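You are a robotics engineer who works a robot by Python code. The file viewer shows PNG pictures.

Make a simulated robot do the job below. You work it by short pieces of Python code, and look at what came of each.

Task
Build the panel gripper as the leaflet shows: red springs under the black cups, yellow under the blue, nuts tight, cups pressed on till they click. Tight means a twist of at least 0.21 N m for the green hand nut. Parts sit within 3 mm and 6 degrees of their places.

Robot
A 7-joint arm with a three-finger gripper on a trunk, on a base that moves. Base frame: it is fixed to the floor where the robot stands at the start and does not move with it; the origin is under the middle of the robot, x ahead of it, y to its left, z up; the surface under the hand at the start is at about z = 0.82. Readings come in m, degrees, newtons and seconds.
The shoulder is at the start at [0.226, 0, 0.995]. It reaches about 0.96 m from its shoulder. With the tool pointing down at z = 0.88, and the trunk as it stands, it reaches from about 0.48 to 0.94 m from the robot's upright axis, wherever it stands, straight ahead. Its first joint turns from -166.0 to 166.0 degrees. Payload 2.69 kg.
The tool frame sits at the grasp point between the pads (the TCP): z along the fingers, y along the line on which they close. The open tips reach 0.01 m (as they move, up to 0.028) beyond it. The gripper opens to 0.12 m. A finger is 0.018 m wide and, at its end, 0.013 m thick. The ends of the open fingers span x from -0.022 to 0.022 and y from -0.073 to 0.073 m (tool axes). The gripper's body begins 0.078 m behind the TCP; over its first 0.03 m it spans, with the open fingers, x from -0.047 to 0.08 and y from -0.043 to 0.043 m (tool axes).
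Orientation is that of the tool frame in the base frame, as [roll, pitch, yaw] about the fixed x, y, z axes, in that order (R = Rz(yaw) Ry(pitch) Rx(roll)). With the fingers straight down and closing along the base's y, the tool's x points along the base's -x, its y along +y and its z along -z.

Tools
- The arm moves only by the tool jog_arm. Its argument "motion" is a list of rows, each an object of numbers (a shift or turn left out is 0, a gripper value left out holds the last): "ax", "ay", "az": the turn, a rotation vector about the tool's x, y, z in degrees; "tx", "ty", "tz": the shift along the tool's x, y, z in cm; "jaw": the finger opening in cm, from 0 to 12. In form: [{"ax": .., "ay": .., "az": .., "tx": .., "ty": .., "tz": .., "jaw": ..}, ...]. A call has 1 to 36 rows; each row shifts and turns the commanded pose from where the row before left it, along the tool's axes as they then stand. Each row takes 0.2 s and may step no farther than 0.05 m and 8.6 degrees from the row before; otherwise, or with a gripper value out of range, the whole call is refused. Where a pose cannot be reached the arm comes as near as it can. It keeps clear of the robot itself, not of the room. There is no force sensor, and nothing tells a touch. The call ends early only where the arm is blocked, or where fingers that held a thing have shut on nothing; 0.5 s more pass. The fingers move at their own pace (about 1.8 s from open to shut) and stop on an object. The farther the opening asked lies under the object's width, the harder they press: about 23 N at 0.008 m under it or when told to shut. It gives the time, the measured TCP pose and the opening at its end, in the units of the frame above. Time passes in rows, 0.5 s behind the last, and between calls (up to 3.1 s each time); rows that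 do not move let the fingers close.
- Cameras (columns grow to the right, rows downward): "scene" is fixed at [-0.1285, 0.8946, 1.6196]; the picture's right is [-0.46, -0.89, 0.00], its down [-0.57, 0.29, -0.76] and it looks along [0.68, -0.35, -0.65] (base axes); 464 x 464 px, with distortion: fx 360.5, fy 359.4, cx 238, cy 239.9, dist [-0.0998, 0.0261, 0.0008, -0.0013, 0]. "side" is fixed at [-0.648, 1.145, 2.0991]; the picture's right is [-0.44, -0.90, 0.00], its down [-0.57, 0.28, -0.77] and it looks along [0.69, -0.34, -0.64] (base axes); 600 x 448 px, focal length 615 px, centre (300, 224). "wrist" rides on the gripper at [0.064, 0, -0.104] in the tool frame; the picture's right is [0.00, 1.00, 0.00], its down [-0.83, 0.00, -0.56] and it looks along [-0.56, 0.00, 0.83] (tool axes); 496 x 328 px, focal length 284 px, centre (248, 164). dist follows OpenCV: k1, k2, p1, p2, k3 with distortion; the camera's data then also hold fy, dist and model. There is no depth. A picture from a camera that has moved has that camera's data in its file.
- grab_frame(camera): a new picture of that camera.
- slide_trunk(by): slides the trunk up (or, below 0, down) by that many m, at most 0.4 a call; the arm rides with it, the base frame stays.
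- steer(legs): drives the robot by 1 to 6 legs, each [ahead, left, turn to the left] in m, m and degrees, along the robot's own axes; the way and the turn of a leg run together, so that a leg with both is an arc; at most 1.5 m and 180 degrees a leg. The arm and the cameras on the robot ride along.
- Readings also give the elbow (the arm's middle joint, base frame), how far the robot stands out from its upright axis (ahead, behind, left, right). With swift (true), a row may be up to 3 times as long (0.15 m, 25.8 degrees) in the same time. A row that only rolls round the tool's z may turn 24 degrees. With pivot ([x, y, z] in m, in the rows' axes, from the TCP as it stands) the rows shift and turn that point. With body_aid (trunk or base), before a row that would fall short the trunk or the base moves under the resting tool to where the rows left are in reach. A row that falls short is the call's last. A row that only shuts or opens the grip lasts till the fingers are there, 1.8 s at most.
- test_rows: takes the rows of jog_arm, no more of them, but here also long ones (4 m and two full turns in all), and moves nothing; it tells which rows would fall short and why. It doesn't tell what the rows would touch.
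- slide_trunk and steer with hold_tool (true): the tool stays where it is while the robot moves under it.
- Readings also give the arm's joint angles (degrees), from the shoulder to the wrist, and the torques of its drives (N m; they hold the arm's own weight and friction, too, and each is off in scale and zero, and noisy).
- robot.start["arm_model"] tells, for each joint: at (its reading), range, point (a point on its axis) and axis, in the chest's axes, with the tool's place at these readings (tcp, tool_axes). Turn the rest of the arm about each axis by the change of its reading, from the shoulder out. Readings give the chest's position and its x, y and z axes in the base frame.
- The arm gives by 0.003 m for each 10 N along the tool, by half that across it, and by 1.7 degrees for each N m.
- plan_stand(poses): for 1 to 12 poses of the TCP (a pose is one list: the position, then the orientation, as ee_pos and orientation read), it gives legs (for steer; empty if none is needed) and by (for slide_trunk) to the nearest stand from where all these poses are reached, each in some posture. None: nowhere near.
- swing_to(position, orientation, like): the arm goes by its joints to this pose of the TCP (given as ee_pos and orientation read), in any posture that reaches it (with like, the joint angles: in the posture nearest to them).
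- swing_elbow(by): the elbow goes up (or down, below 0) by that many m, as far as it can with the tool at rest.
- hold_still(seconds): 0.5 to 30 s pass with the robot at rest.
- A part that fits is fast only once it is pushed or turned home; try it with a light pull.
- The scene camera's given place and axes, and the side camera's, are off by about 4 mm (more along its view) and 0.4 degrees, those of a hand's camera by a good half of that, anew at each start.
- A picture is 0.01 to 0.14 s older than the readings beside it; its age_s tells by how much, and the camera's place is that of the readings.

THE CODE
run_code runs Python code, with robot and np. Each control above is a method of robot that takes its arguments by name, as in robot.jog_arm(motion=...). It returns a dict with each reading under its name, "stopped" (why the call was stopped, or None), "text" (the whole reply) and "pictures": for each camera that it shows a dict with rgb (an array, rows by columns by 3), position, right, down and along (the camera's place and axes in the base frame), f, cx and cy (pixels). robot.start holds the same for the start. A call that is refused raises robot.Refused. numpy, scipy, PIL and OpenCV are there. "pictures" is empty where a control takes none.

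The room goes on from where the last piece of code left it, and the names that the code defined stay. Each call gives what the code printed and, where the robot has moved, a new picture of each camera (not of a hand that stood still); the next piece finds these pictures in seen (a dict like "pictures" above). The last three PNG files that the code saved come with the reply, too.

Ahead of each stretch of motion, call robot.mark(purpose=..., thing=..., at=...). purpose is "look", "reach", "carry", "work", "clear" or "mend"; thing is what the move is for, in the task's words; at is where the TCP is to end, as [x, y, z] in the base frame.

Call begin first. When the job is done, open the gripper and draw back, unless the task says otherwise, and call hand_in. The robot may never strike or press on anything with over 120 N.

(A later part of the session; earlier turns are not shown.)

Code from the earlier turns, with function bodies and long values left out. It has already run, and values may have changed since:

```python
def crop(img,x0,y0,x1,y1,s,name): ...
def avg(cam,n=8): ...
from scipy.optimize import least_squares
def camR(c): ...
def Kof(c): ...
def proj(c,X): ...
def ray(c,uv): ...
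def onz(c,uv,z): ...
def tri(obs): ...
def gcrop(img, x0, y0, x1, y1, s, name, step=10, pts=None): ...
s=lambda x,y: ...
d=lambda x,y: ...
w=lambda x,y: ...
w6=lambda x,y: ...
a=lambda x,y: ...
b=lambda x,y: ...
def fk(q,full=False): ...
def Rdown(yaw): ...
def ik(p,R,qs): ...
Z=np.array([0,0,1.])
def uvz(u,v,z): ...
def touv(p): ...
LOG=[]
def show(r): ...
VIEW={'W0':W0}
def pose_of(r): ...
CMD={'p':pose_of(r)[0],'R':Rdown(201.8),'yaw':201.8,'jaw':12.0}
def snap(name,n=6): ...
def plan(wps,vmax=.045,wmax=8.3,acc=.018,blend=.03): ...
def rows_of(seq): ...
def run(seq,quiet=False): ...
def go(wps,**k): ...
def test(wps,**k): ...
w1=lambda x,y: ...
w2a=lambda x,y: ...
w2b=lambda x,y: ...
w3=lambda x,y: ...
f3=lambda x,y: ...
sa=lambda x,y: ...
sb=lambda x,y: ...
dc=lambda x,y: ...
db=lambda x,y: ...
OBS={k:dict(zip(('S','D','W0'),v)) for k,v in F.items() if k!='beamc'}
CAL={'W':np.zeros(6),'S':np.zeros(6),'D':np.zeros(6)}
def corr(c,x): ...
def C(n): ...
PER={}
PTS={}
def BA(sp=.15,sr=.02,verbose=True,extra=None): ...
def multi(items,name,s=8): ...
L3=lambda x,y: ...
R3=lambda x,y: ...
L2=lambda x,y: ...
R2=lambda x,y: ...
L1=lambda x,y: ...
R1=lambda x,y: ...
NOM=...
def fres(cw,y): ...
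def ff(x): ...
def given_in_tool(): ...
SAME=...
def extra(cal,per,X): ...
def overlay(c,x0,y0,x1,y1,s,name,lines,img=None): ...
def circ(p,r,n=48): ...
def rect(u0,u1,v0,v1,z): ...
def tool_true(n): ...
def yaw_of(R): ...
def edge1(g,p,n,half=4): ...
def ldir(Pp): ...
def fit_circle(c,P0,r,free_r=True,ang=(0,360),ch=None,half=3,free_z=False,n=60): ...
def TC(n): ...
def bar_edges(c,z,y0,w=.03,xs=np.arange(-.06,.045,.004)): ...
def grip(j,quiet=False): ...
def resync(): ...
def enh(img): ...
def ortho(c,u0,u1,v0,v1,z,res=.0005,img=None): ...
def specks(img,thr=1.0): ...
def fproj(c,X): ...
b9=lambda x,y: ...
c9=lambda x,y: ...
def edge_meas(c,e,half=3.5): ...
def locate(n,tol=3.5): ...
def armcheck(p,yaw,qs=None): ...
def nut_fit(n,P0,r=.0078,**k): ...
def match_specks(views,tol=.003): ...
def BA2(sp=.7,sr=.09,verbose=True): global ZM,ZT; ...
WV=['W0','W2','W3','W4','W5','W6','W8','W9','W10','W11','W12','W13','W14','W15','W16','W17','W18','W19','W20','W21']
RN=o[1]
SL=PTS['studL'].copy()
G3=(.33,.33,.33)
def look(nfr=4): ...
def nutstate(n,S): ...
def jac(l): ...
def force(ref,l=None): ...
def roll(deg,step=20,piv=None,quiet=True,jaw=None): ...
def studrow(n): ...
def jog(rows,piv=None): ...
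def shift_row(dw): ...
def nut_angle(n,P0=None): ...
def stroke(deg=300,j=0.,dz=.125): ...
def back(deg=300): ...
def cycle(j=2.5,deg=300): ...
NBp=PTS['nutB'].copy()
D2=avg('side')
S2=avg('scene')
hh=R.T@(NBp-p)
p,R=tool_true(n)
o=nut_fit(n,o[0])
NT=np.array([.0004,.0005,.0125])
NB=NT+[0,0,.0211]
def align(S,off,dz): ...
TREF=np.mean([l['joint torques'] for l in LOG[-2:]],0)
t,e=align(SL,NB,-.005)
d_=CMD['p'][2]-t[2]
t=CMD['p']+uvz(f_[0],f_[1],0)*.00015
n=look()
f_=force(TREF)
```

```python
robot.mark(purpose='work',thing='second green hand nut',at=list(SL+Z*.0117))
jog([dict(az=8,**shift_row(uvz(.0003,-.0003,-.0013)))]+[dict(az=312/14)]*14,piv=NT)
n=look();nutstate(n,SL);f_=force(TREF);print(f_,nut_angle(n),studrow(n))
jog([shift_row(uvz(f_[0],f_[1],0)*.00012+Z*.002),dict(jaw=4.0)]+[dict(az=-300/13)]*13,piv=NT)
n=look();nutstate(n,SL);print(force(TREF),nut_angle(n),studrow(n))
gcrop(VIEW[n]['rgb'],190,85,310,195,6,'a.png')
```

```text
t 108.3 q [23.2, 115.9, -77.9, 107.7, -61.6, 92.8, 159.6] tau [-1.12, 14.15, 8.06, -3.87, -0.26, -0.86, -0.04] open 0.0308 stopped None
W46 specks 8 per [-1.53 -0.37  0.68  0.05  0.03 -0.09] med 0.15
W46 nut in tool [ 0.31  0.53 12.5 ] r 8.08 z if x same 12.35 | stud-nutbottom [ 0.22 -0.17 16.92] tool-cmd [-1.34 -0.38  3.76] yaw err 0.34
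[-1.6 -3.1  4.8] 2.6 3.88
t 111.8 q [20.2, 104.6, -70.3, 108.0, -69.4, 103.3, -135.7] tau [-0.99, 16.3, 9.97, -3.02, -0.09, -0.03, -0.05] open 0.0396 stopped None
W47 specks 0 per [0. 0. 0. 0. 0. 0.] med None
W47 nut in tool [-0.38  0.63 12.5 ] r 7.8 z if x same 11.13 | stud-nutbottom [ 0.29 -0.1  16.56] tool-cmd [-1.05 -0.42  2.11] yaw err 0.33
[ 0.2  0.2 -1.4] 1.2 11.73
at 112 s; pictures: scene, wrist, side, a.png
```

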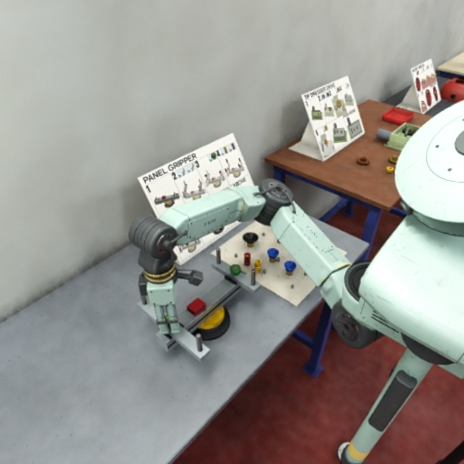

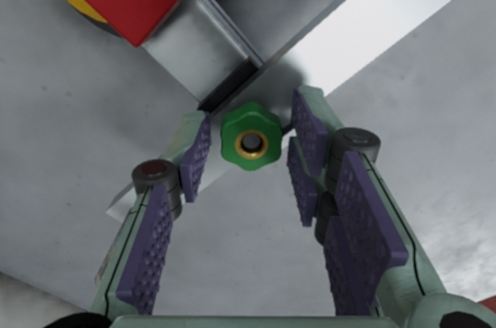

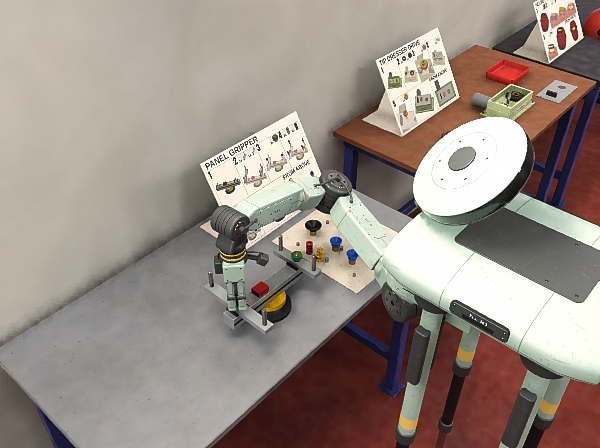

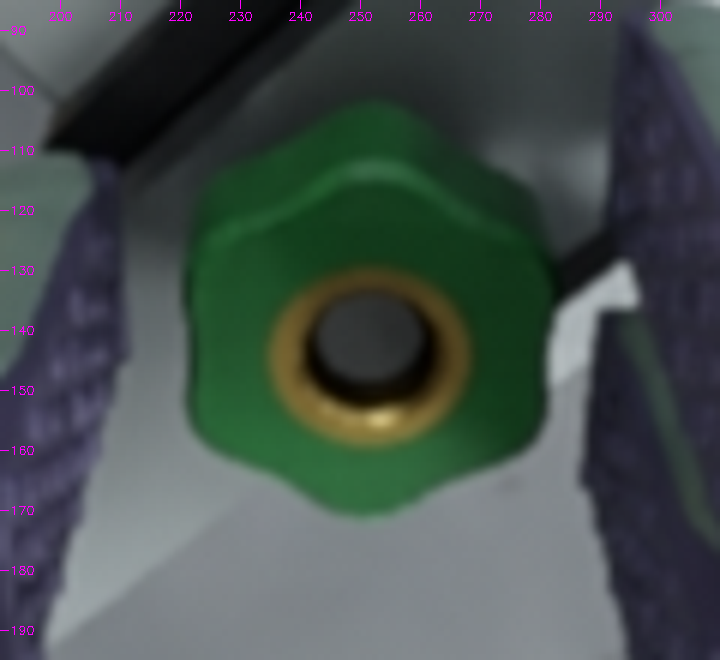

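```python
def cycle(j=2.5,deg=300,dz=.09):
    k2=int(np.ceil((deg-8)/23.5))
    return jog([dict(jaw=4.0)]+[dict(az=-300/13)]*13+[dict(jaw=j),dict(az=8,tz=dz*deg/300)]+[dict(az=(deg-8)/k2)]*k2,piv=NT)
for i in range(3):
    r=stroke(j=2.5,dz=.09) if i==0 else cycle()
    n=look();nutstate(n,SL);an=nut_angle(n);print(force(TREF),an,studrow(n))
    if abs(an-2)>4 or abs(r['joint torques'][6]+.06)>.13: break
gcrop(VIEW[n]['rgb'],190,85,310,195,6,'a.png')
```

```text
t 115.7 q [23.3, 115.5, -77.7, 108.0, -62.0, 93.0, 160.0] tau [-0.62, 15.16, 9.72, -3.78, 0.26, -0.28, -0.1] open 0.0309 stopped None
W48 specks 8 per [-0.42 -0.06 -0.32  0.09  0.12 -0.43] med 0.07
W48 nut in tool [-0.16  0.56 12.5 ] r 8.12 z if x same 11.51 | stud-nutbottom [-0.05  0.36 18.29] tool-cmd [-0.91 -0.56  1.28] yaw err 0.44
[ 0.7 -0.6 -0.3] 2.4 4.96
t 123.2 q [23.6, 115.8, -77.8, 108.1, -61.7, 92.4, 159.8] tau [1.27, 15.51, 9.8, -4.62, -0.37, 0.72, -0.08] open 0.0309 stopped None
W49 specks 6 per [-0.59 -0.09  1.25  0.03  0.18 -1.  ] med 0.15
W49 nut in tool [ 0.22  0.53 12.5 ] r 8.06 z if x same 12.19 | stud-nutbottom [ 0.85 -0.05 20.2 ] tool-cmd [-1.94 -0.38  0.28] yaw err 1.01
[-1.6  3.6 -2.8] 2.3 6.73
t 130.6 q [23.2, 114.9, -77.5, 108.1, -62.4, 93.2, 160.2] tau [-0.49, 15.35, 9.53, -4.03, 0.17, -0.11, -0.02] open 0.0309 stopped None
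W50 specks 8 per [-0.11  0.67  0.19 -0.04  0.14 -0.23] med 0.14
W50 nut in tool [ 0.75  0.47 12.5 ] r 8.04 z if x same 13.12 | stud-nutbottom [ 0.16 -0.15 21.01] tool-cmd [-1.09 -0.21  0.36] yaw err 0.34
[ 0.3  0.1 -0.6] 3.2 7.8
at 131 s; pictures: scene, wrist, side, a.png
```

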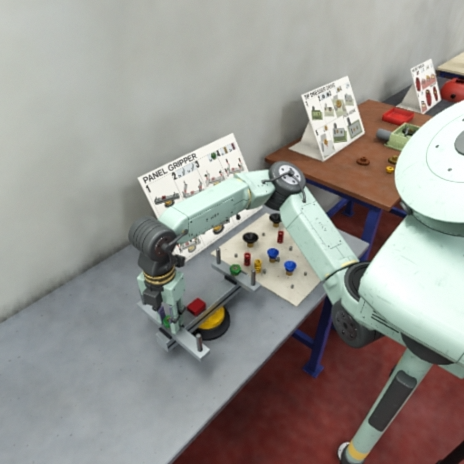

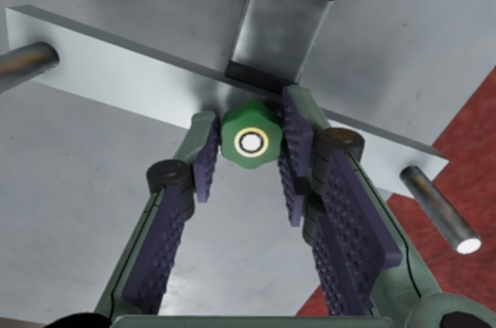

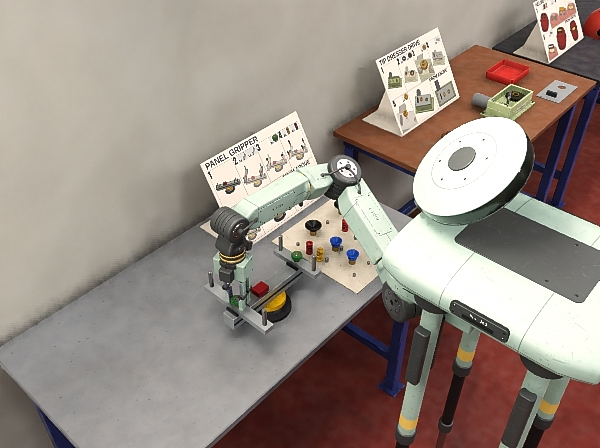

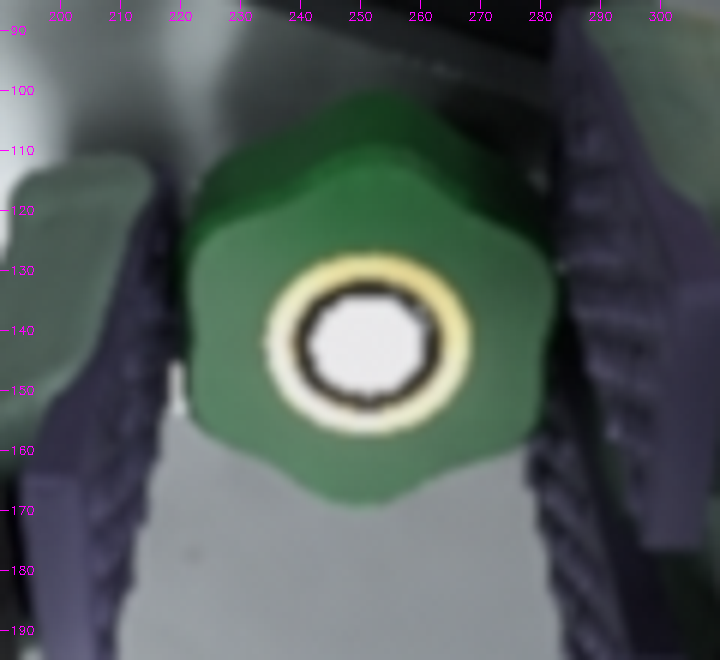

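```python
r=cycle(j=0.,deg=150,dz=.12);tot=150
while True:
    n=look();an=nut_angle(n);print(tot,force(TREF),an,studrow(n))
    if abs(an-3)>5 or r['joint torques'][6]+.07>.3 or tot>=300: break
    r=jog([dict(az=10)]*2,piv=NT);tot+=20
nutstate(n,SL)
gcrop(VIEW[n]['rgb'],190,85,310,195,6,'a.png')
```

```text
t 136.6 q [22.9, 112.7, -75.9, 108.5, -64.1, 95.2, 11.2] tau [0.06, 14.82, 10.07, -3.37, -0.09, -0.13, -0.12] open 0.0309 stopped None
W51 specks 8 per [ 0.52 -0.25  0.34  0.01  0.25 -0.27] med 0.06
150 [-0.3  0.1 -0.1] 3.7 11.17
t 137.9 q [22.8, 112.6, -76.0, 108.6, -64.2, 95.2, 31.4] tau [0.02, 16.99, 12.15, -4.65, -0.19, -0.04, -0.14] open 0.0309 stopped None
W52 specks 14 per [ 0.6  -0.43 -0.94  0.09  0.08  0.01] med 0.14
170 [-0.7  0.4 -7.4] 3.9 7.72
t 138.7 q [22.5, 111.9, -75.5, 108.5, -64.7, 95.9, 51.6] tau [0.58, 16.76, 11.89, -4.7, -0.27, -0.07, -0.11] open 0.0309 stopped None
W53 specks 0 per [0. 0. 0. 0. 0. 0.] med None
190 [-1.2  0.5 -6.7] 3.4 7.96
t 139.4 q [22.4, 111.6, -75.2, 108.4, -64.9, 96.3, 71.9] tau [0.49, 17.0, 11.91, -3.88, 0.28, 0.56, -0.1] open 0.0309 stopped None
W54 specks 0 per [0. 0. 0. 0. 0. 0.] med None
210 [ 1.3  3.  -7.4] 2.9 8.0
t 140.2 q [22.3, 111.4, -75.2, 108.4, -65.0, 96.4, 91.7] tau [-0.55, 17.24, 11.28, -4.15, 0.45, 0.69, 0.18] open 0.0309 stopped None
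W55 specks 6 per [-0.36 -0.5  -1.22  0.06  0.06 -0.23] med 0.1
230 [ 1.9  3.1 -7. ] 3.5 7.67
t 141.0 q [22.2, 111.2, -75.1, 108.4, -65.4, 96.7, 111.4] tau [-0.76, 16.39, 12.21, -3.13, 0.99, -0.29, 0.24] open 0.031 stopped None
W56 specks 5 per [-0.28  0.1  -0.24 -0.   -0.03 -0.02] med 0.18
250 [ 4.  -0.3 -6. ] -6.9 8.03
W56 nut in tool [-1.08  0.41 12.5 ] r 7.79 z if x same 9.94 | stud-nutbottom [-1.53  0.79 21.32] tool-cmd [ 0.43 -1.01  0.65] yaw err 0.68
at 141 s; pictures: scene, wrist, side, a.png
```

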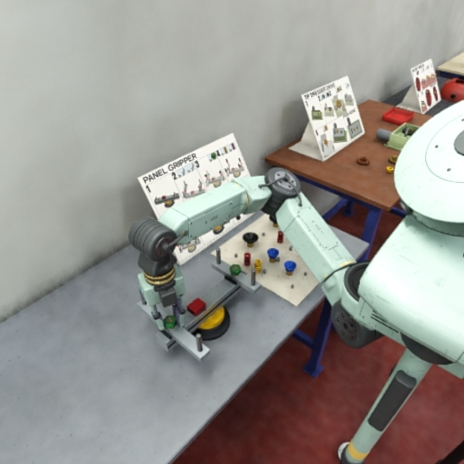

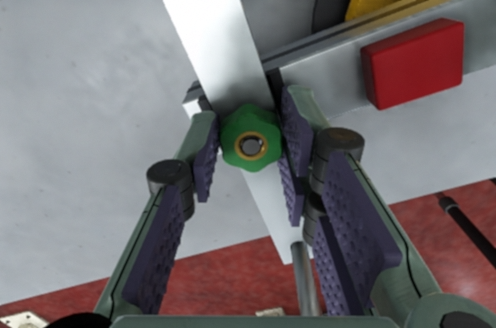

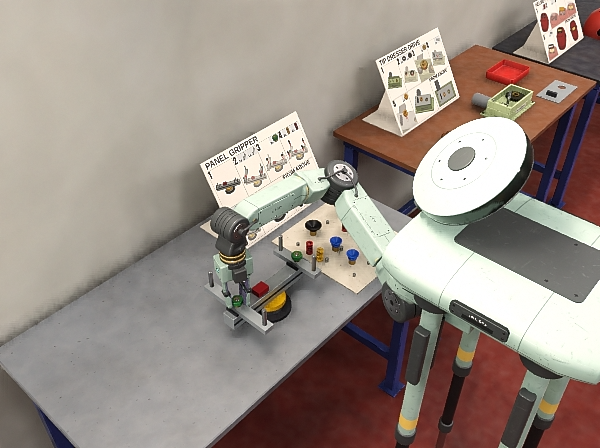

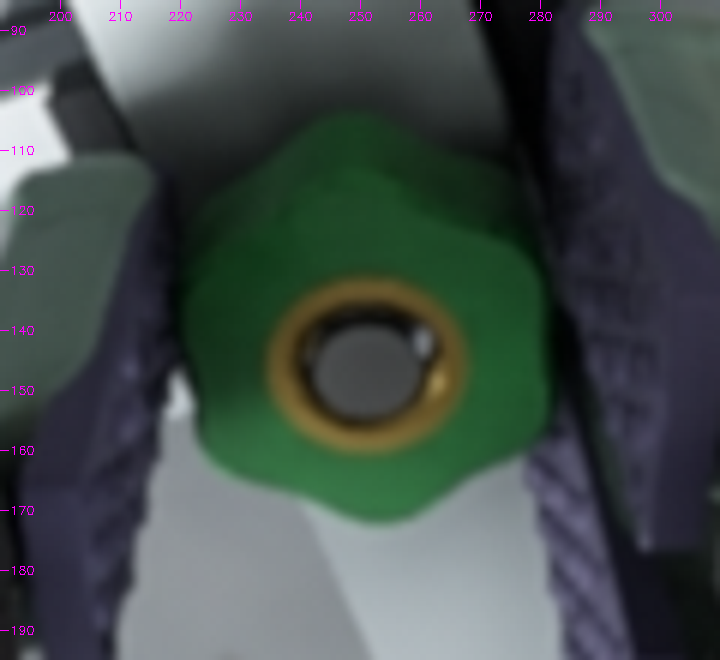

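```python
r=jog([dict(az=5,**shift_row(uvz(.0004,0,-.0012))),dict(az=5)],piv=NT);n=look();print(force(TREF),nut_angle(n))
for k in('W31','W32','W23','W42','W50','W46'):
    print(k,proj(C(k),[uvz(.7375,.3565,.971),uvz(.6125,.357,.971),uvz(.7765,.586,.971),uvz(.576,.587,.971)]).round(1).tolist())
multi([(VIEW['W31']['rgb'],70,150,115,195),(VIEW['W31']['rgb'],390,150,435,195),(VIEW['W32']['rgb'],70,145,115,190),(VIEW['W32']['rgb'],390,150,435,195)],'a.png',8)
multi([(VIEW['W42']['rgb'],50,180,95,225),(VIEW['W50']['rgb'],445,220,490,265),(VIEW['W23']['rgb'],355,35,400,80),(VIEW['W33']['rgb'],165,235,210,280)],'b.png',8)
```

```text
t 141.9 q [22.6, 111.9, -75.6, 108.5, -64.7, 95.8, 120.9] tau [-1.23, 15.44, 11.58, -4.12, 0.6, -0.8, 0.33] open 0.031 stopped None
W57 specks 9 per [-0.5   0.5  -0.39 -0.01 -0.06 -0.06] med 0.07
[ 2.  -2.6 -3.7] -16.9
W31 [[409.3, 176.0], [88.2, 171.9], [-1610.5, 3494.4], [1892.8, 3383.4]]
W32 [[89.1, 174.0], [412.2, 178.9], [123.6, 399.4], [364.8, 401.9]]
W23 [[161.2, 211.6], [377.3, 57.6], [323.8, 372.4], [579.0, 292.2]]
W42 [[-1331.7, -1701.5], [-46021.1, -384720.8], [74.3, 208.9], [492.3, 66.8]]
W50 [[69.7, 2217.4], [-8641.3, 10493.0], [-55.9, 99.5], [470.2, 243.6]]
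W46 [[34.6, 2656.3], [-1046113.4, 1240203.5], [-44.8, 94.0], [464.6, 235.9]]
at 142 s; pictures: scene, wrist, side, a.png, b.png
```

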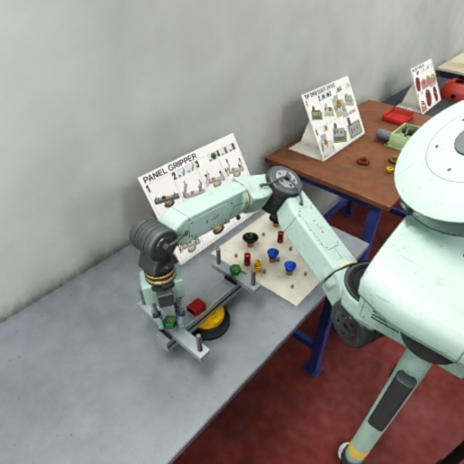

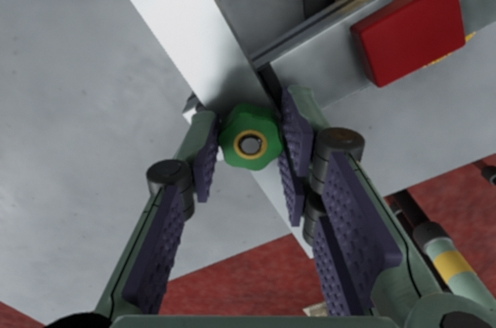

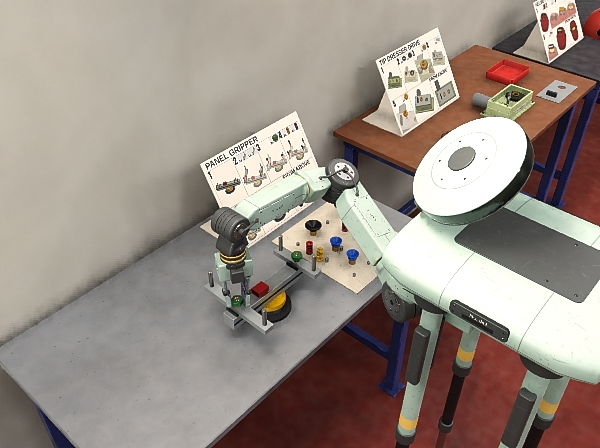

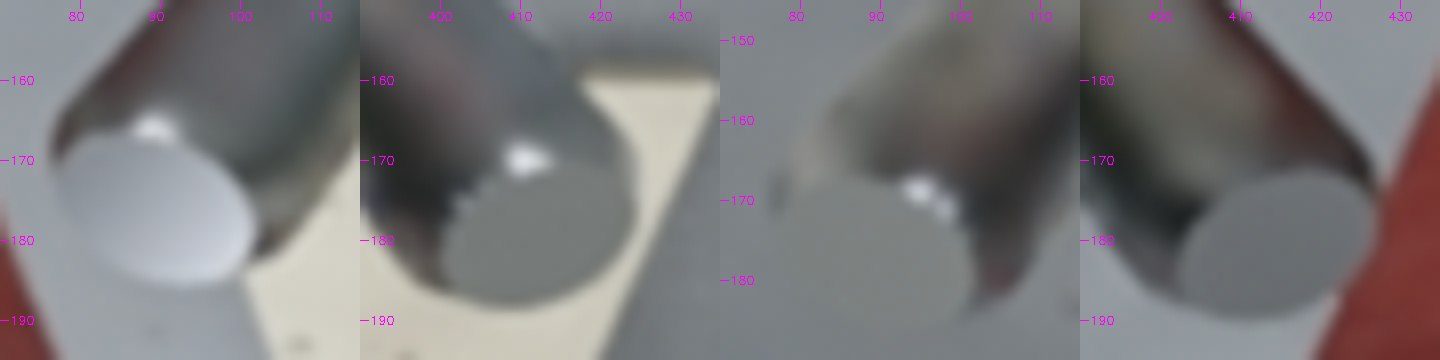

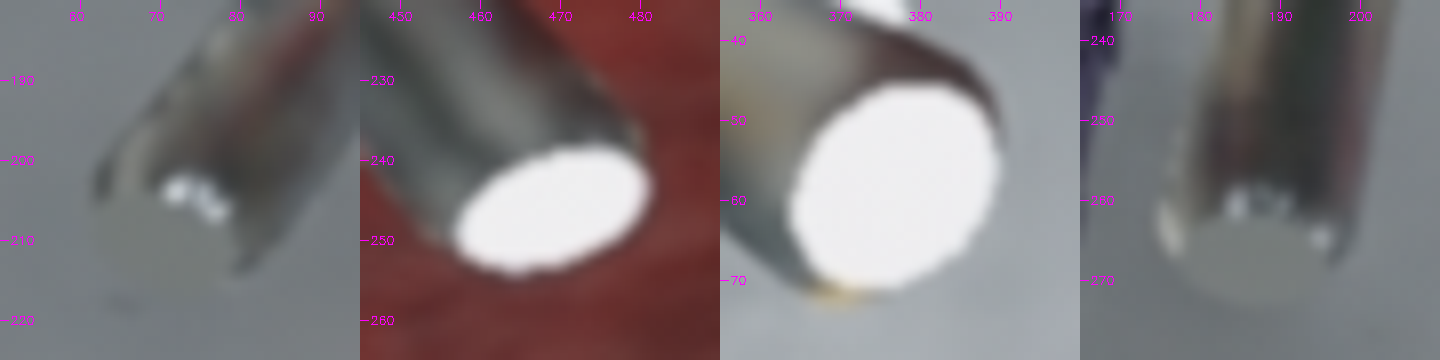

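```python
OBS['pSn']=dict(W31=(89.5,176),W32=(414.6,180.6),W23=(376.8,58.1))
OBS['pSf']=dict(W31=(412.3,179.5),W32=(89.7,176.2),W33=(186.8,267.5))
OBS['pLf']=dict(W42=(70.3,210.3),D=(190+183/9,240+294/9));OBS['pLn']=dict(W50=(469,246.1),D=(190+667/9,240+632/9))
SAME.append(['pSn','pSf','pLf','pLn'])
for k,X in dict(pSn=(.6125,.357),pSf=(.7375,.3565),pLf=(.7765,.586),pLn=(.576,.587)).items(): PTS[k]=uvz(*X,.972)
WV+=['W23','W25','W31','W32','W33','W37','W38','W39','W40','W42','W44','W46','W50','W52','W55','W57']
c=C('W39');f_=fit_circle(c,PTS['yel2'],.0062,ch=(1,0,0),half=3);OBS['yel2']['W39']=tuple(proj(c,f_[0]));print(touv(f_[0]),f_[1:]);OBS['m3']['W39']=(200,218)
match_specks(WV,.003);BA2(verbose=False);match_specks(WV,.002);BA2(verbose=False)
for k in['pSn','pSf','pLf','pLn','studL','studS','red1','red2','yel1','yel2']: print(k,touv(PTS[k]),[(v,(proj(C(v),PTS[k])-uv).round(1).tolist()) for v,uv in OBS[k].items() if k[0]=='p'])
for n_,vv,sp in(('W31',.3718,((.60,.64),(.71,.75))),('W32',.3418,((.60,.64),(.71,.75))),('W37',.3418,((.60,.64),(.71,.75))),('W38',.3418,((.60,.64),(.71,.75))),('W42',.6014,((.58,.60),(.61,.63))),('W57',.6014,((.71,.72),(.735,.745))),('W57',.5714,((.71,.72),(.725,.73))),('W56',.6014,((.565,.58),(.60,.62),(.71,.72),(.735,.745)))):
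    print(n_,[edge_meas(C(n_),[1,vv,.9187,s_,G3],3).round(4).tolist() for s_ in sp])
overlay(C('W38'),60,20,470,240,3,'a.png',[rect(.675-.078,.675+.078,.3418,.3718,.9187),circ(PTS['pSn'],.0043),circ(PTS['pSf'],.0043)])
overlay(C('W56'),100,0,400,328,3,'b.png',[rect(.6762-.116,.6762+.116,.5714,.6014,.9187),circ(PTS['pLn'],.0043)])
```

```text
[0.6865 0.0147 0.865 ] (np.float64(0.006353213448282935), np.float64(0.06202687118959807))
451 {'W0': 20, 'W2': 36, 'W3': 27, 'W4': 23, 'W5': 25, 'W6': 26, 'W8': 25, 'W9': 36, 'W10': 39, 'W11': 33, 'W12': 29, 'W13': 33, 'W14': 17, 'W15': 13, 'W16': 33, 'W17': 45, 'W18': 39, 'W19': 42, 'W20': 62, 'W21': 56, 'W23': 66, 'W25': 68, 'W31': 36, 'W32': 46, 'W33': 47, 'W37': 51, 'W38': 48, 'W39': 33, 'W40': 33, 'W42': 69, 'W44': 77, 'W46': 65, 'W50': 69, 'W52': 36, 'W55': 35, 'W57': 38}
W [-0.9999 -1.5597  0.9264  0.2391 -0.0487 -0.1238] sd [0.1036 0.5105 0.775  0.0193 0.025  0.0278] in tool [-1.3436 -1.8995  1.2374  0.3594  0.0888 -0.331 ] FX [-0.9093 -2.1194  1.6964  0.2755 -0.0464 -0.3305] table 0.8191636220866992 mat 0.8252758599571629
400 {'W0': 18, 'W2': 34, 'W3': 27, 'W4': 23, 'W5': 24, 'W6': 21, 'W8': 22, 'W9': 34, 'W10': 38, 'W11': 33, 'W12': 28, 'W13': 30, 'W14': 17, 'W15': 13, 'W16': 29, 'W17': 38, 'W18': 33, 'W19': 39, 'W20': 54, 'W21': 49, 'W23': 58, 'W25': 64, 'W31': 34, 'W32': 41, 'W33': 45, 'W37': 48, 'W38': 40, 'W39': 20, 'W40': 21, 'W42': 64, 'W44': 73, 'W46': 62, 'W50': 65, 'W52': 35, 'W55': 34, 'W57': 38}
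W [-1.0231 -1.5618  0.9383  0.2394 -0.0432 -0.1284] sd [0.1037 0.5106 0.775  0.0193 0.025  0.0278] in tool [-1.3668 -1.9015  1.2493  0.3598  0.0942 -0.3356] FX [-0.9093 -2.1194  1.6964  0.2755 -0.0464 -0.3305] table 0.8191499588696395 mat 0.8251801196277829
pSn [0.6127 0.3563 0.9727] [('W31', [-0.2, 0.1]), ('W32', [-0.4, -0.1]), ('W23', [0.1, -0.1])]
pSf [0.7368 0.356  0.9727] [('W31', [-0.3, -0.0]), ('W32', [-0.6, 0.3]), ('W33', [0.1, -0.1])]
pLf [0.7768 0.5846 0.9727] [('W42', [0.0, -0.0]), ('D', [-0.4, -1.0])]
pLn [0.5761 0.5875 0.9727] [('W50', [0.0, 0.0]), ('D', [0.0, -0.2])]
studL [0.676  0.5859 0.9405] []
studS [0.6747 0.3562 0.9405] []
red1 [0.7349 0.2314 0.8645] []
red2 [0.7205 0.0733 0.8645] []
yel1 [0.6911 0.2338 0.8645] []
yel2 [0.6866 0.015  0.8645] []
W31 [[0.3714, 0.0001, 18.9414], [0.3711, 0.0001, 27.6686]]
W32 [[0.3413, 0.0004, 42.2037], [0.341, 0.0001, 44.6285]]
W37 [[0.3413, 0.0005, 45.7351], [0.341, 0.0001, 42.0288]]
W38 [[0.3413, 0.0001, 43.2725], [0.341, 0.0001, 38.9279]]
W42 [[0.6027, 0.0001, 33.8749], [0.6023, 0.0001, 34.3442]]
W57 [[0.6006, 0.0001, 32.1083], [0.6003, 0.0, 28.0245]]
W57 [[0.5704, 0.0, 37.1191], [0.5704, 0.0, 32.002]]
W56 [[0.6032, 0.0, 37.9032], [0.6027, 0.0001, 15.8035], [0.6011, 0.0001, 36.3243], [0.6007, 0.0001, 34.3519]]
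at 142 s; pictures: a.png, b.png
```

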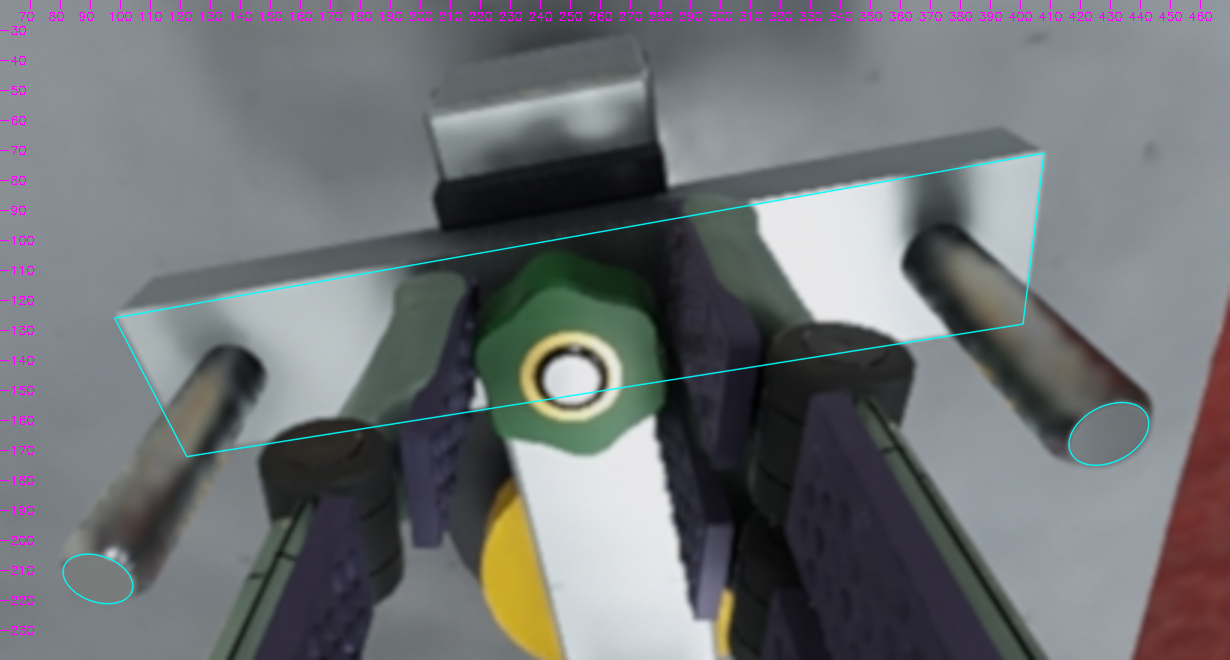

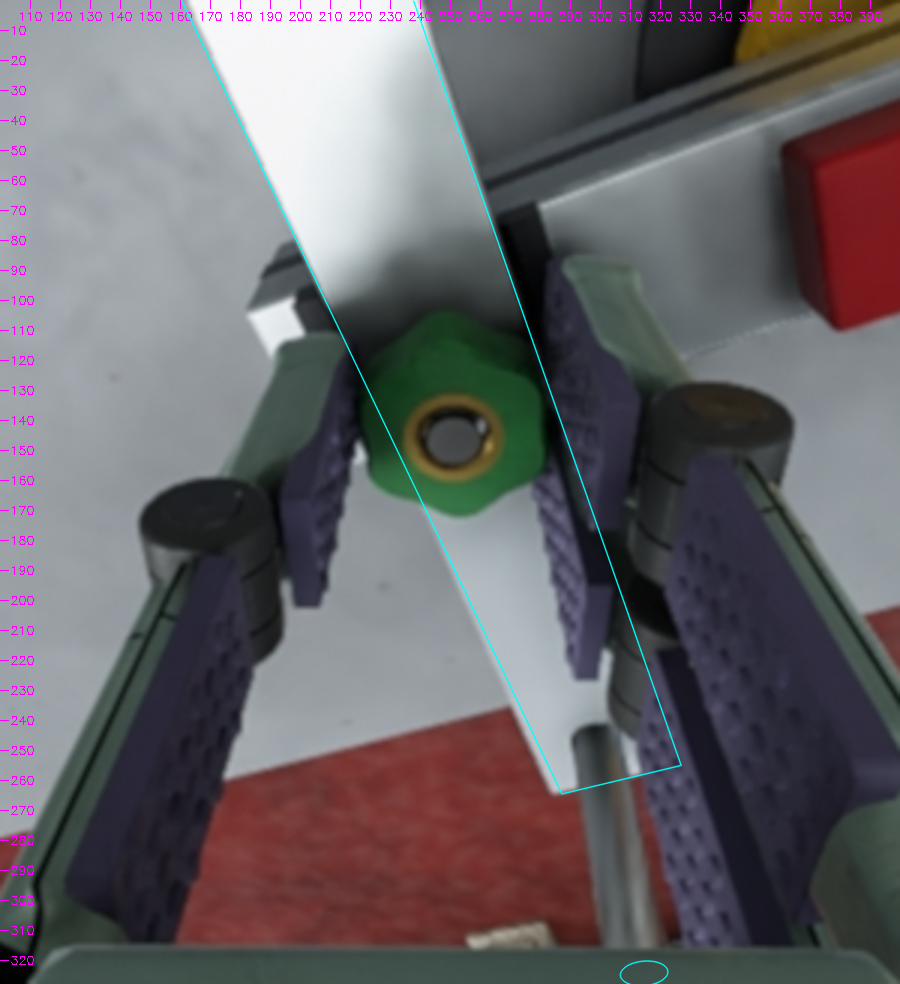

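```python
CT=corr(NOM,CAL['W']+given_in_tool().mean(0))
SAFE=1.02
def ring_fit(n,P0,half=4,ch=(1,0,0)):
    return fit_circle(TC(n),P0,.0062,ch=ch,half=half)
robot.mark(purpose='clear',thing='second green hand nut',at=list(CMD['p']+Z*.065))
grip(4.0,True)
X=PTS['red1'];YW=22
robot.mark(purpose='reach',thing='red spring',at=list(X+Z*.01))
up=CMD['p'].copy();up[2]=SAFE+.005
wp=[(up,None,None),(np.r_[X[:2],SAFE],YW,3.6),(X+Z*.045,None,None,.03)]
test(wp)
go(wp,vmax=.042,blend=.04)
n=look();p,R=tool_true(n);hh=R.T@(X-p);o=ring_fit(n,hh);print(hh,o)
overlay(TC(n),190,60,310,170,8,'a.png',[circ(o[0],o[1]),circ(o[0],.01),circ(o[0]+[0,0,.0393],.01)])
```

```text
15 every row is in reach
t 146.4 stopped None pos [0.5962, 0.4899, 0.9101] ori [-179.8, 0.1, 22.3] open 0.0368
  q [72.9, 104.3, -75.6, 114.5, -70.7, 96.6, 44.0] tau [0.01, 15.21, 10.59, -2.41, -0.07, -0.06, -0.12] elbow [0.423, 0.1758, 1.0925] base [-0.0318, 0.3351, 21.8] chest [0.0876, 0.3863, 0.9941]
  rows 15 cmd uv [0.7349 0.2314 0.9095] err mm(uvz) [ 1.4 -0.5  0.6] deg [0.15 0.17 0.3 ]
W58 specks 27 per [-0.78 -0.96 -0.66 -0.02  0.18  0.13] med 0.48
[-0.0006 -0.0005  0.0461] (array([-0.0007, -0.001 ,  0.0461]), np.float64(0.0064772969769029635), np.float64(0.11184559554086115))
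at 146 s; pictures: scene, wrist, side, a.png
```

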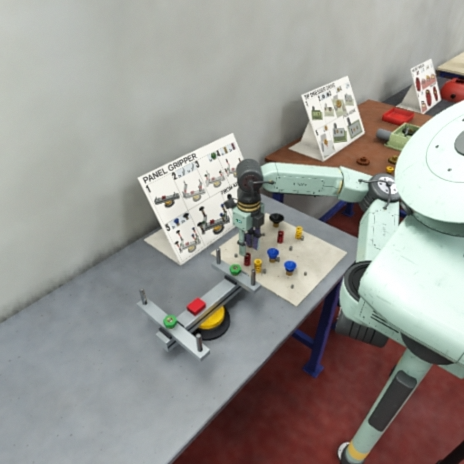

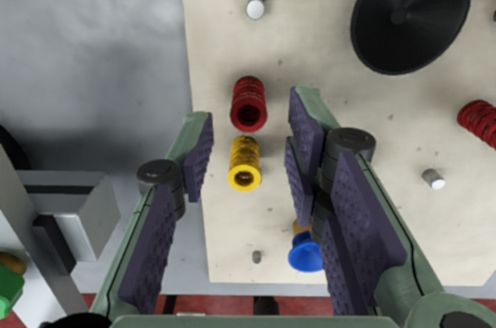

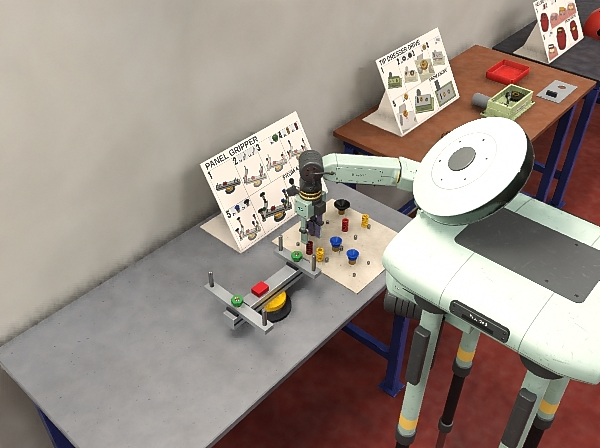

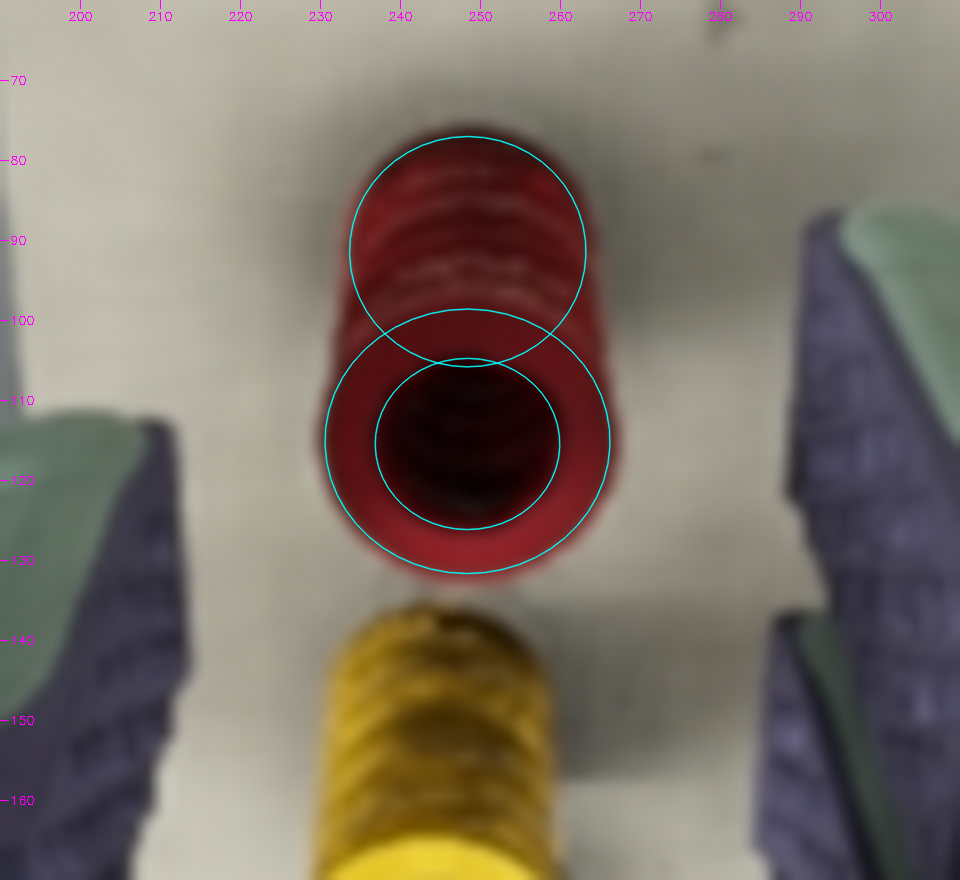

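```python
def locate(n,tol=4):
    if 'sp' not in VIEW[n]: VIEW[n]['sp']=specks(VIEW[n]['rgb'])
    sp=VIEW[n]['sp'];ks=[k for k in OBS if k.startswith('sp') and len(OBS[k])>=2];XA=np.array([PTS[k] for k in ks]);WA=np.array([min(1,(len(OBS[k])/5))**.5 for k in ks]);x=np.zeros(6);PER[n]=x
    if len(sp)==0: print(n,'no specks');return
    for tl,fs in((tol,4),(2.5,2),(1.3,1.5)):
        c=corr(VIEW[n],CAL['W']+x);k_=((XA-c['position'])@c['along']>.05);X=XA[k_];uv=fproj(c,X)
        D=np.linalg.norm(uv[:,None]-sp[None,:,:2],axis=2);ok=D.min(1)<tl;X=X[ok];m=sp[D.argmin(1)[ok]];w_=(WA[k_][ok]*np.clip(m[:,2]/2.5,.4,1.2))[:,None]
        if not ok.any(): print(n,'no match');return
        def f(x):
            e=(fproj(corr(VIEW[n],CAL['W']+x),X)-m[:,:2])/.25*w_;e2=(e**2).sum(1,keepdims=True)+1e-12
            return np.r_[(e*np.sqrt(fs*fs*np.log1p(e2/fs**2)/e2)).ravel(),x/np.r_[[.7]*3,[.09]*3]]
        x=least_squares(f,x).x
    PER[n]=x;print(n,'specks',ok.sum(),'per',x.round(2),'med',np.median(abs(fproj(C(n),X)-m[:,:2])).round(2))
locate(n);p,R=tool_true(n);hh=R.T@(X-p);o=ring_fit(n,hh);print(hh,o)
t=CMD['p']+R@(o[0]-[0,.0004,.009])
go([(t,None,None,.012)],acc=.008)
n=look();p,R=tool_true(n);hh=R.T@(X-p);o=ring_fit(n,hh);print(hh,o)
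e=(o[0]-[0,.0004,0])*[1,1,0];t=CMD['p']+(R@e*.8 if np.linalg.norm(e)>.0009 else 0)
run([(t,CMD['yaw'],1.2),(t,CMD['yaw'],1.2),(t,CMD['yaw'],1.2)])
n=look();p,R=tool_true(n);hh=R.T@(X-p);o=ring_fit(n,hh*[0,0,1]);print(hh,o)
overlay(TC(n),190,80,310,190,8,'a.png',[circ(o[0],o[1]),circ(o[0],.0105),circ(o[0]+[0,0,.0395],.0105)])
```

```text
W58 specks 18 per [ 0.11 -0.77 -0.33  0.04 -0.04  0.07] med 0.27
[-0.0004 -0.0007  0.0458] (array([-0.0006, -0.001 ,  0.0458]), np.float64(0.006468639449644133), np.float64(0.11071248288655432))
t 147.6 stopped None pos [0.5954, 0.4918, 0.8741] ori [-179.7, 0.0, 22.2] open 0.0368
  q [73.0, 101.9, -79.4, 116.8, -74.4, 93.7, 45.0] tau [-0.03, 15.28, 10.32, -1.74, -0.12, -0.14, -0.1] elbow [0.4277, 0.1704, 1.0752] base [-0.0318, 0.3351, 21.8] chest [0.0875, 0.3863, 0.9941]
  rows 4 cmd uv [0.7343 0.2329 0.8726] err mm(uvz) [2.  0.  1.5] deg [0.28 0.11 0.2 ]
W59 specks 15 per [ 1.16 -0.43 -0.87 -0.02  0.02  0.03] med 0.16
[-0.0002  0.0008  0.009 ] (array([-0.0004,  0.0005,  0.009 ]), np.float64(0.006565579600100438), np.float64(0.10325640167143474))
t 149.0 stopped None pos [0.5954, 0.4919, 0.8741] ori [-179.7, 0.0, 22.2] open 0.02
  q [73.0, 101.9, -79.4, 116.8, -74.4, 93.7, 45.0] tau [-0.31, 15.38, 10.24, -2.17, -0.09, -0.06, -0.1] elbow [0.4277, 0.1704, 1.0752] base [-0.0318, 0.3351, 21.8] chest [0.0875, 0.3863, 0.9941]
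  rows 3 cmd uv [0.7343 0.2329 0.8726] err mm(uvz) [2.1 0.1 1.5] deg [0.28 0.11 0.2 ]
W60 specks 21 per [ 1.43 -0.61 -0.8  -0.02 -0.02  0.02] med 0.28
[-0.0003  0.0006  0.0088] (array([-0.0006,  0.0002,  0.0088]), np.float64(0.006398582231361673), np.float64(0.12480976305233837))
at 149 s; pictures: scene, wrist, side, a.png
```

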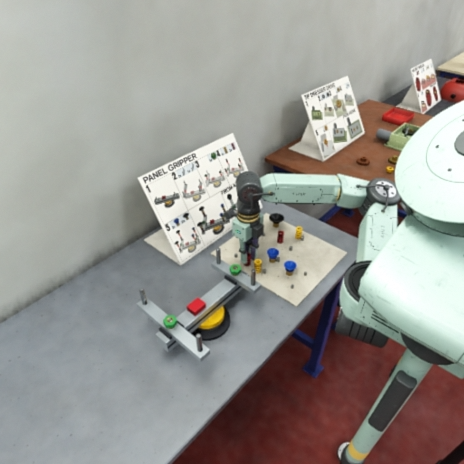

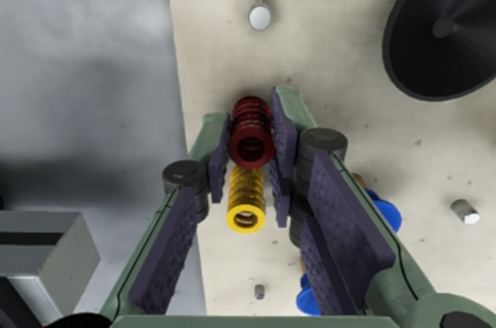

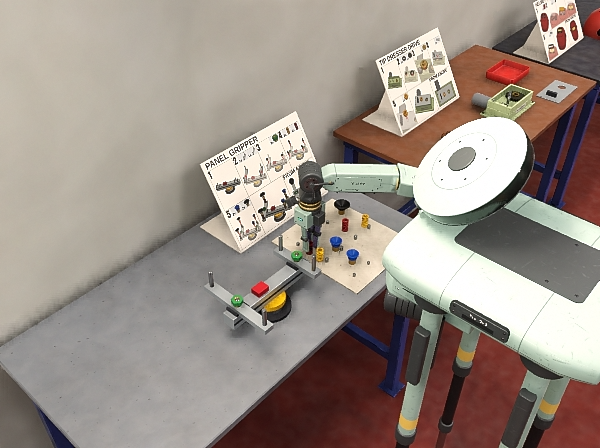

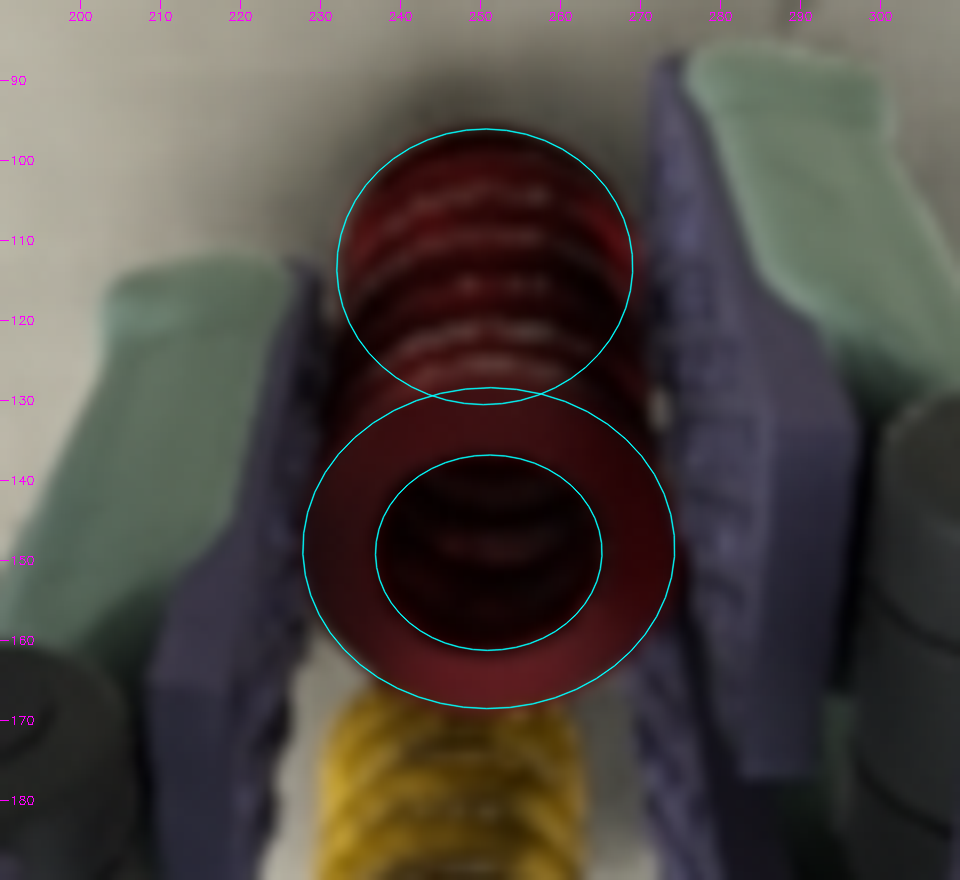

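```python
def carry(pin,off,gap=.005,safe=1.045,yaw=None):
    yaw=CMD['yaw'] if yaw is None else yaw
    up=CMD['p'].copy();up[2]=safe;tg=pin+Z*gap-Rdown(yaw)@off-BIAS;ov=tg.copy();ov[2]=safe
    go([(up,None,None),(ov,yaw,None),(tg,None,None,.012)],vmax=.04,acc=.014,blend=.045)
BIAS=uvz(-.0003,-.0007,.001)
HT=o[0].copy();OFF=HT+[0,0,.0395];PIN=PTS['pLf']
robot.mark(purpose='carry',thing='red spring',at=list(np.r_[PIN[:2],.9187+OFF[2]]))
carry(PIN,OFF)
def pinview(n,PIN,OFF,r=.0105,name='a.png'):
    p,R=tool_true(n);e=PIN-(p+R@OFF);print('pin-part mm',(touv(e)*1000).round(2),'tool-cmd',(touv(p-CMD['p'])*1000).round(2))
    overlay(C(n),180,50,320,190,7,name,[circ(PIN,.0043),circ(np.r_[PIN[:2],.9187],.0055),(circ(p+R@OFF,r),(255,255,0))]);return e
n=look(6);print(ring_fit(n,HT,2));e=pinview(n,PIN,OFF)
```

```text
t 152.8 stopped None pos [0.5005, 0.8353, 1.0258] ori [-179.9, 0.2, 22.2] open 0.02
  q [16.9, 118.1, -79.8, 82.9, -62.5, 102.3, 71.0] tau [0.05, 17.97, 9.77, -3.89, 0.0, 0.0, -0.13] elbow [0.4881, 0.4872, 1.1695] base [-0.0318, 0.3351, 21.8] chest [0.0856, 0.3886, 0.9939]
  rows 17 cmd uv [0.7777 0.5855 1.025 ] err mm(uvz) [-0.8  1.4  0.8] deg [0.02 0.22 0.2 ]
W61 specks 43 per [ 1.22 -0.47 -0.11  0.09 -0.04  0.08] med 0.14
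(array([-0.0007,  0.    ,  0.0088]), np.float64(0.006576507613345141), np.float64(0.0499254031130071))
pin-part mm [ 1.92 -1.39 -5.01] tool-cmd [-2.08  0.68  1.01]
at 153 s; pictures: scene, wrist, side, a.png
```

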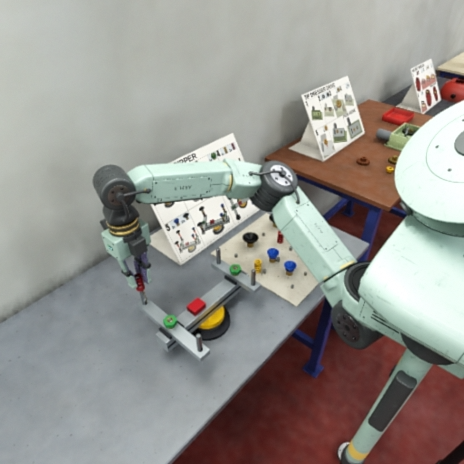

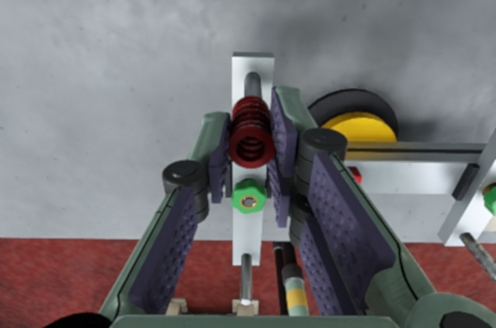

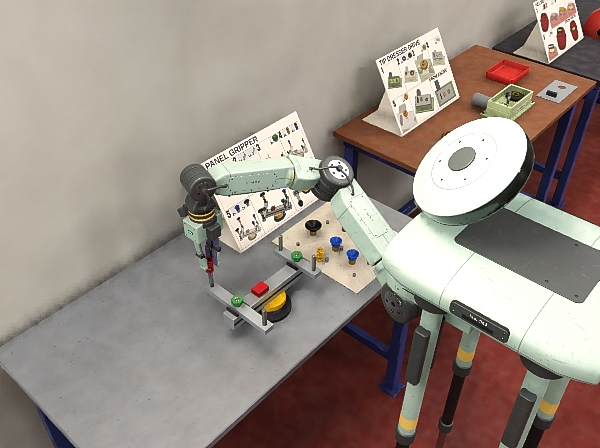

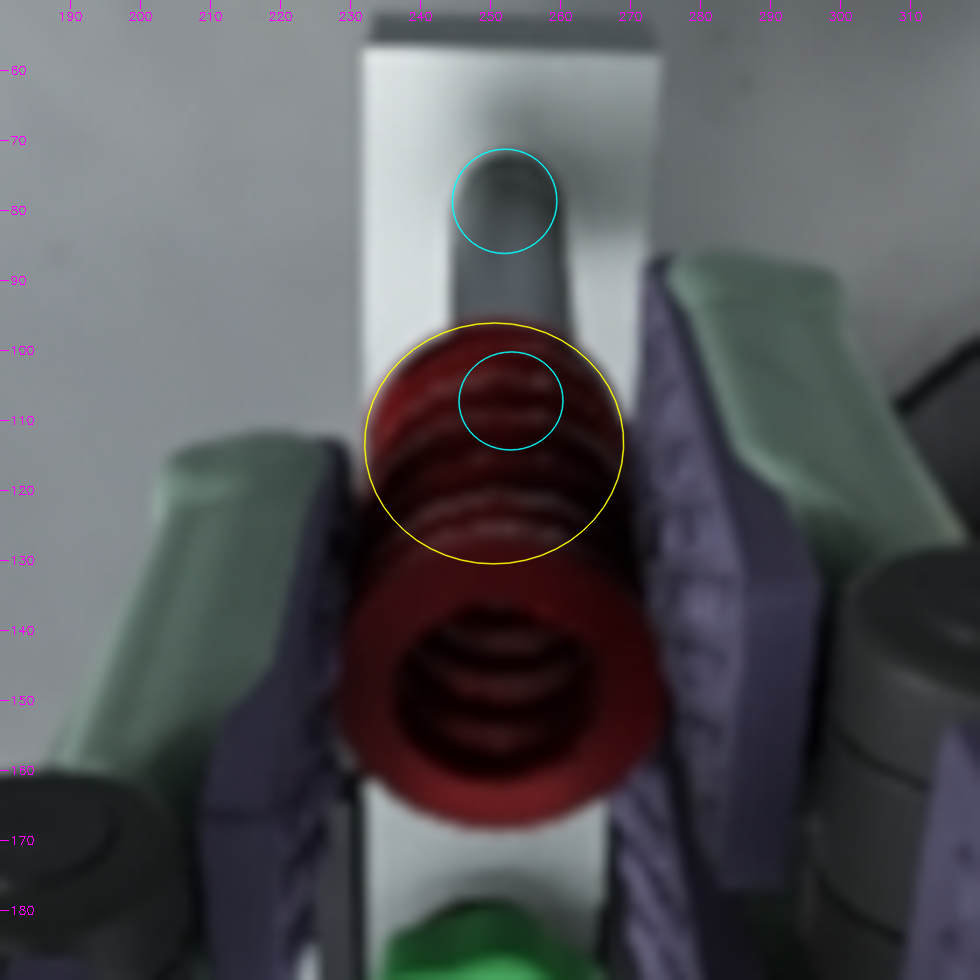

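```python
def start_on(PIN,OFF,e,depth=.007):
    global TREF,n
    TREF=np.array(LOG[-1]['joint torques']);t=CMD['p']+e*[1,1,0];j=CMD['jaw'];dz=-e[2]
    zs=[max(dz-.003,0)]+list(np.linspace(dz-.002,dz+depth,5))
    run([(t-Z*z,CMD['yaw'],j) for z in zs],True);n=look();e=pinview(n,PIN,OFF);f_=force(TREF);print('F',f_);return e,f_
def spring_down(PIN,OFF,e):
    global n
    d_=(PIN[2]-.9187)-e[2]
    go([(CMD['p']+e*[.5,.5,0]-Z*.005,None,None,.005),(CMD['p']+e*[.5,.5,0]-Z*(d_+.0003),None,None,.009)],acc=.005)
    n=look();e=pinview(n,PIN,OFF);f_=force(TREF);print('F',f_,ring_fit(n,HT,2)[0]);return e,f_
e,f_=start_on(PIN,OFF,e+uvz(-.0002,-.0002,0));o=ring_fit(n,HT,2);print(o)
assert f_[2]<4 and e[2]>.005 and np.linalg.norm(o[0]-HT)<.001
e,f_=spring_down(PIN,OFF,e)
```

```text
W62 specks 45 per [ 1.5   0.94 -1.12  0.03 -0.01  0.1 ] med 0.12
pin-part mm [0.38 0.63 5.63] tool-cmd [-2.17  0.23  2.38]
F [-1.7  1.7  0.6]
(array([-0.0006,  0.    ,  0.0088]), np.float64(0.0066062172060763705), np.float64(0.07162228868100133))
t 155.8 stopped None pos [0.5017, 0.8338, 0.9678] ori [-179.9, 0.2, 22.3] open 0.02
  q [18.8, 114.1, -82.8, 89.3, -65.6, 96.8, 73.0] tau [0.17, 15.79, 8.14, -2.26, -0.09, -0.1, -0.02] elbow [0.5027, 0.4796, 1.1457] base [-0.0317, 0.3351, 21.8] chest [0.0855, 0.3885, 0.994]
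  rows 7 cmd uv [0.7796 0.5843 0.9644] err mm(uvz) [-2.1  0.9  3.4] deg [0.02 0.22 0.3 ]
W63 specks 41 per [ 0.08 -0.8  -0.48 -0.02 -0.13  0.09] med 0.12
pin-part mm [ 0.63  0.64 53.13] tool-cmd [-2.67 -0.13  3.56]
F [-0.  -0.3  6.1] [-0.0008  0.0008  0.0088]
at 156 s; pictures: scene, wrist, side, a.png
```

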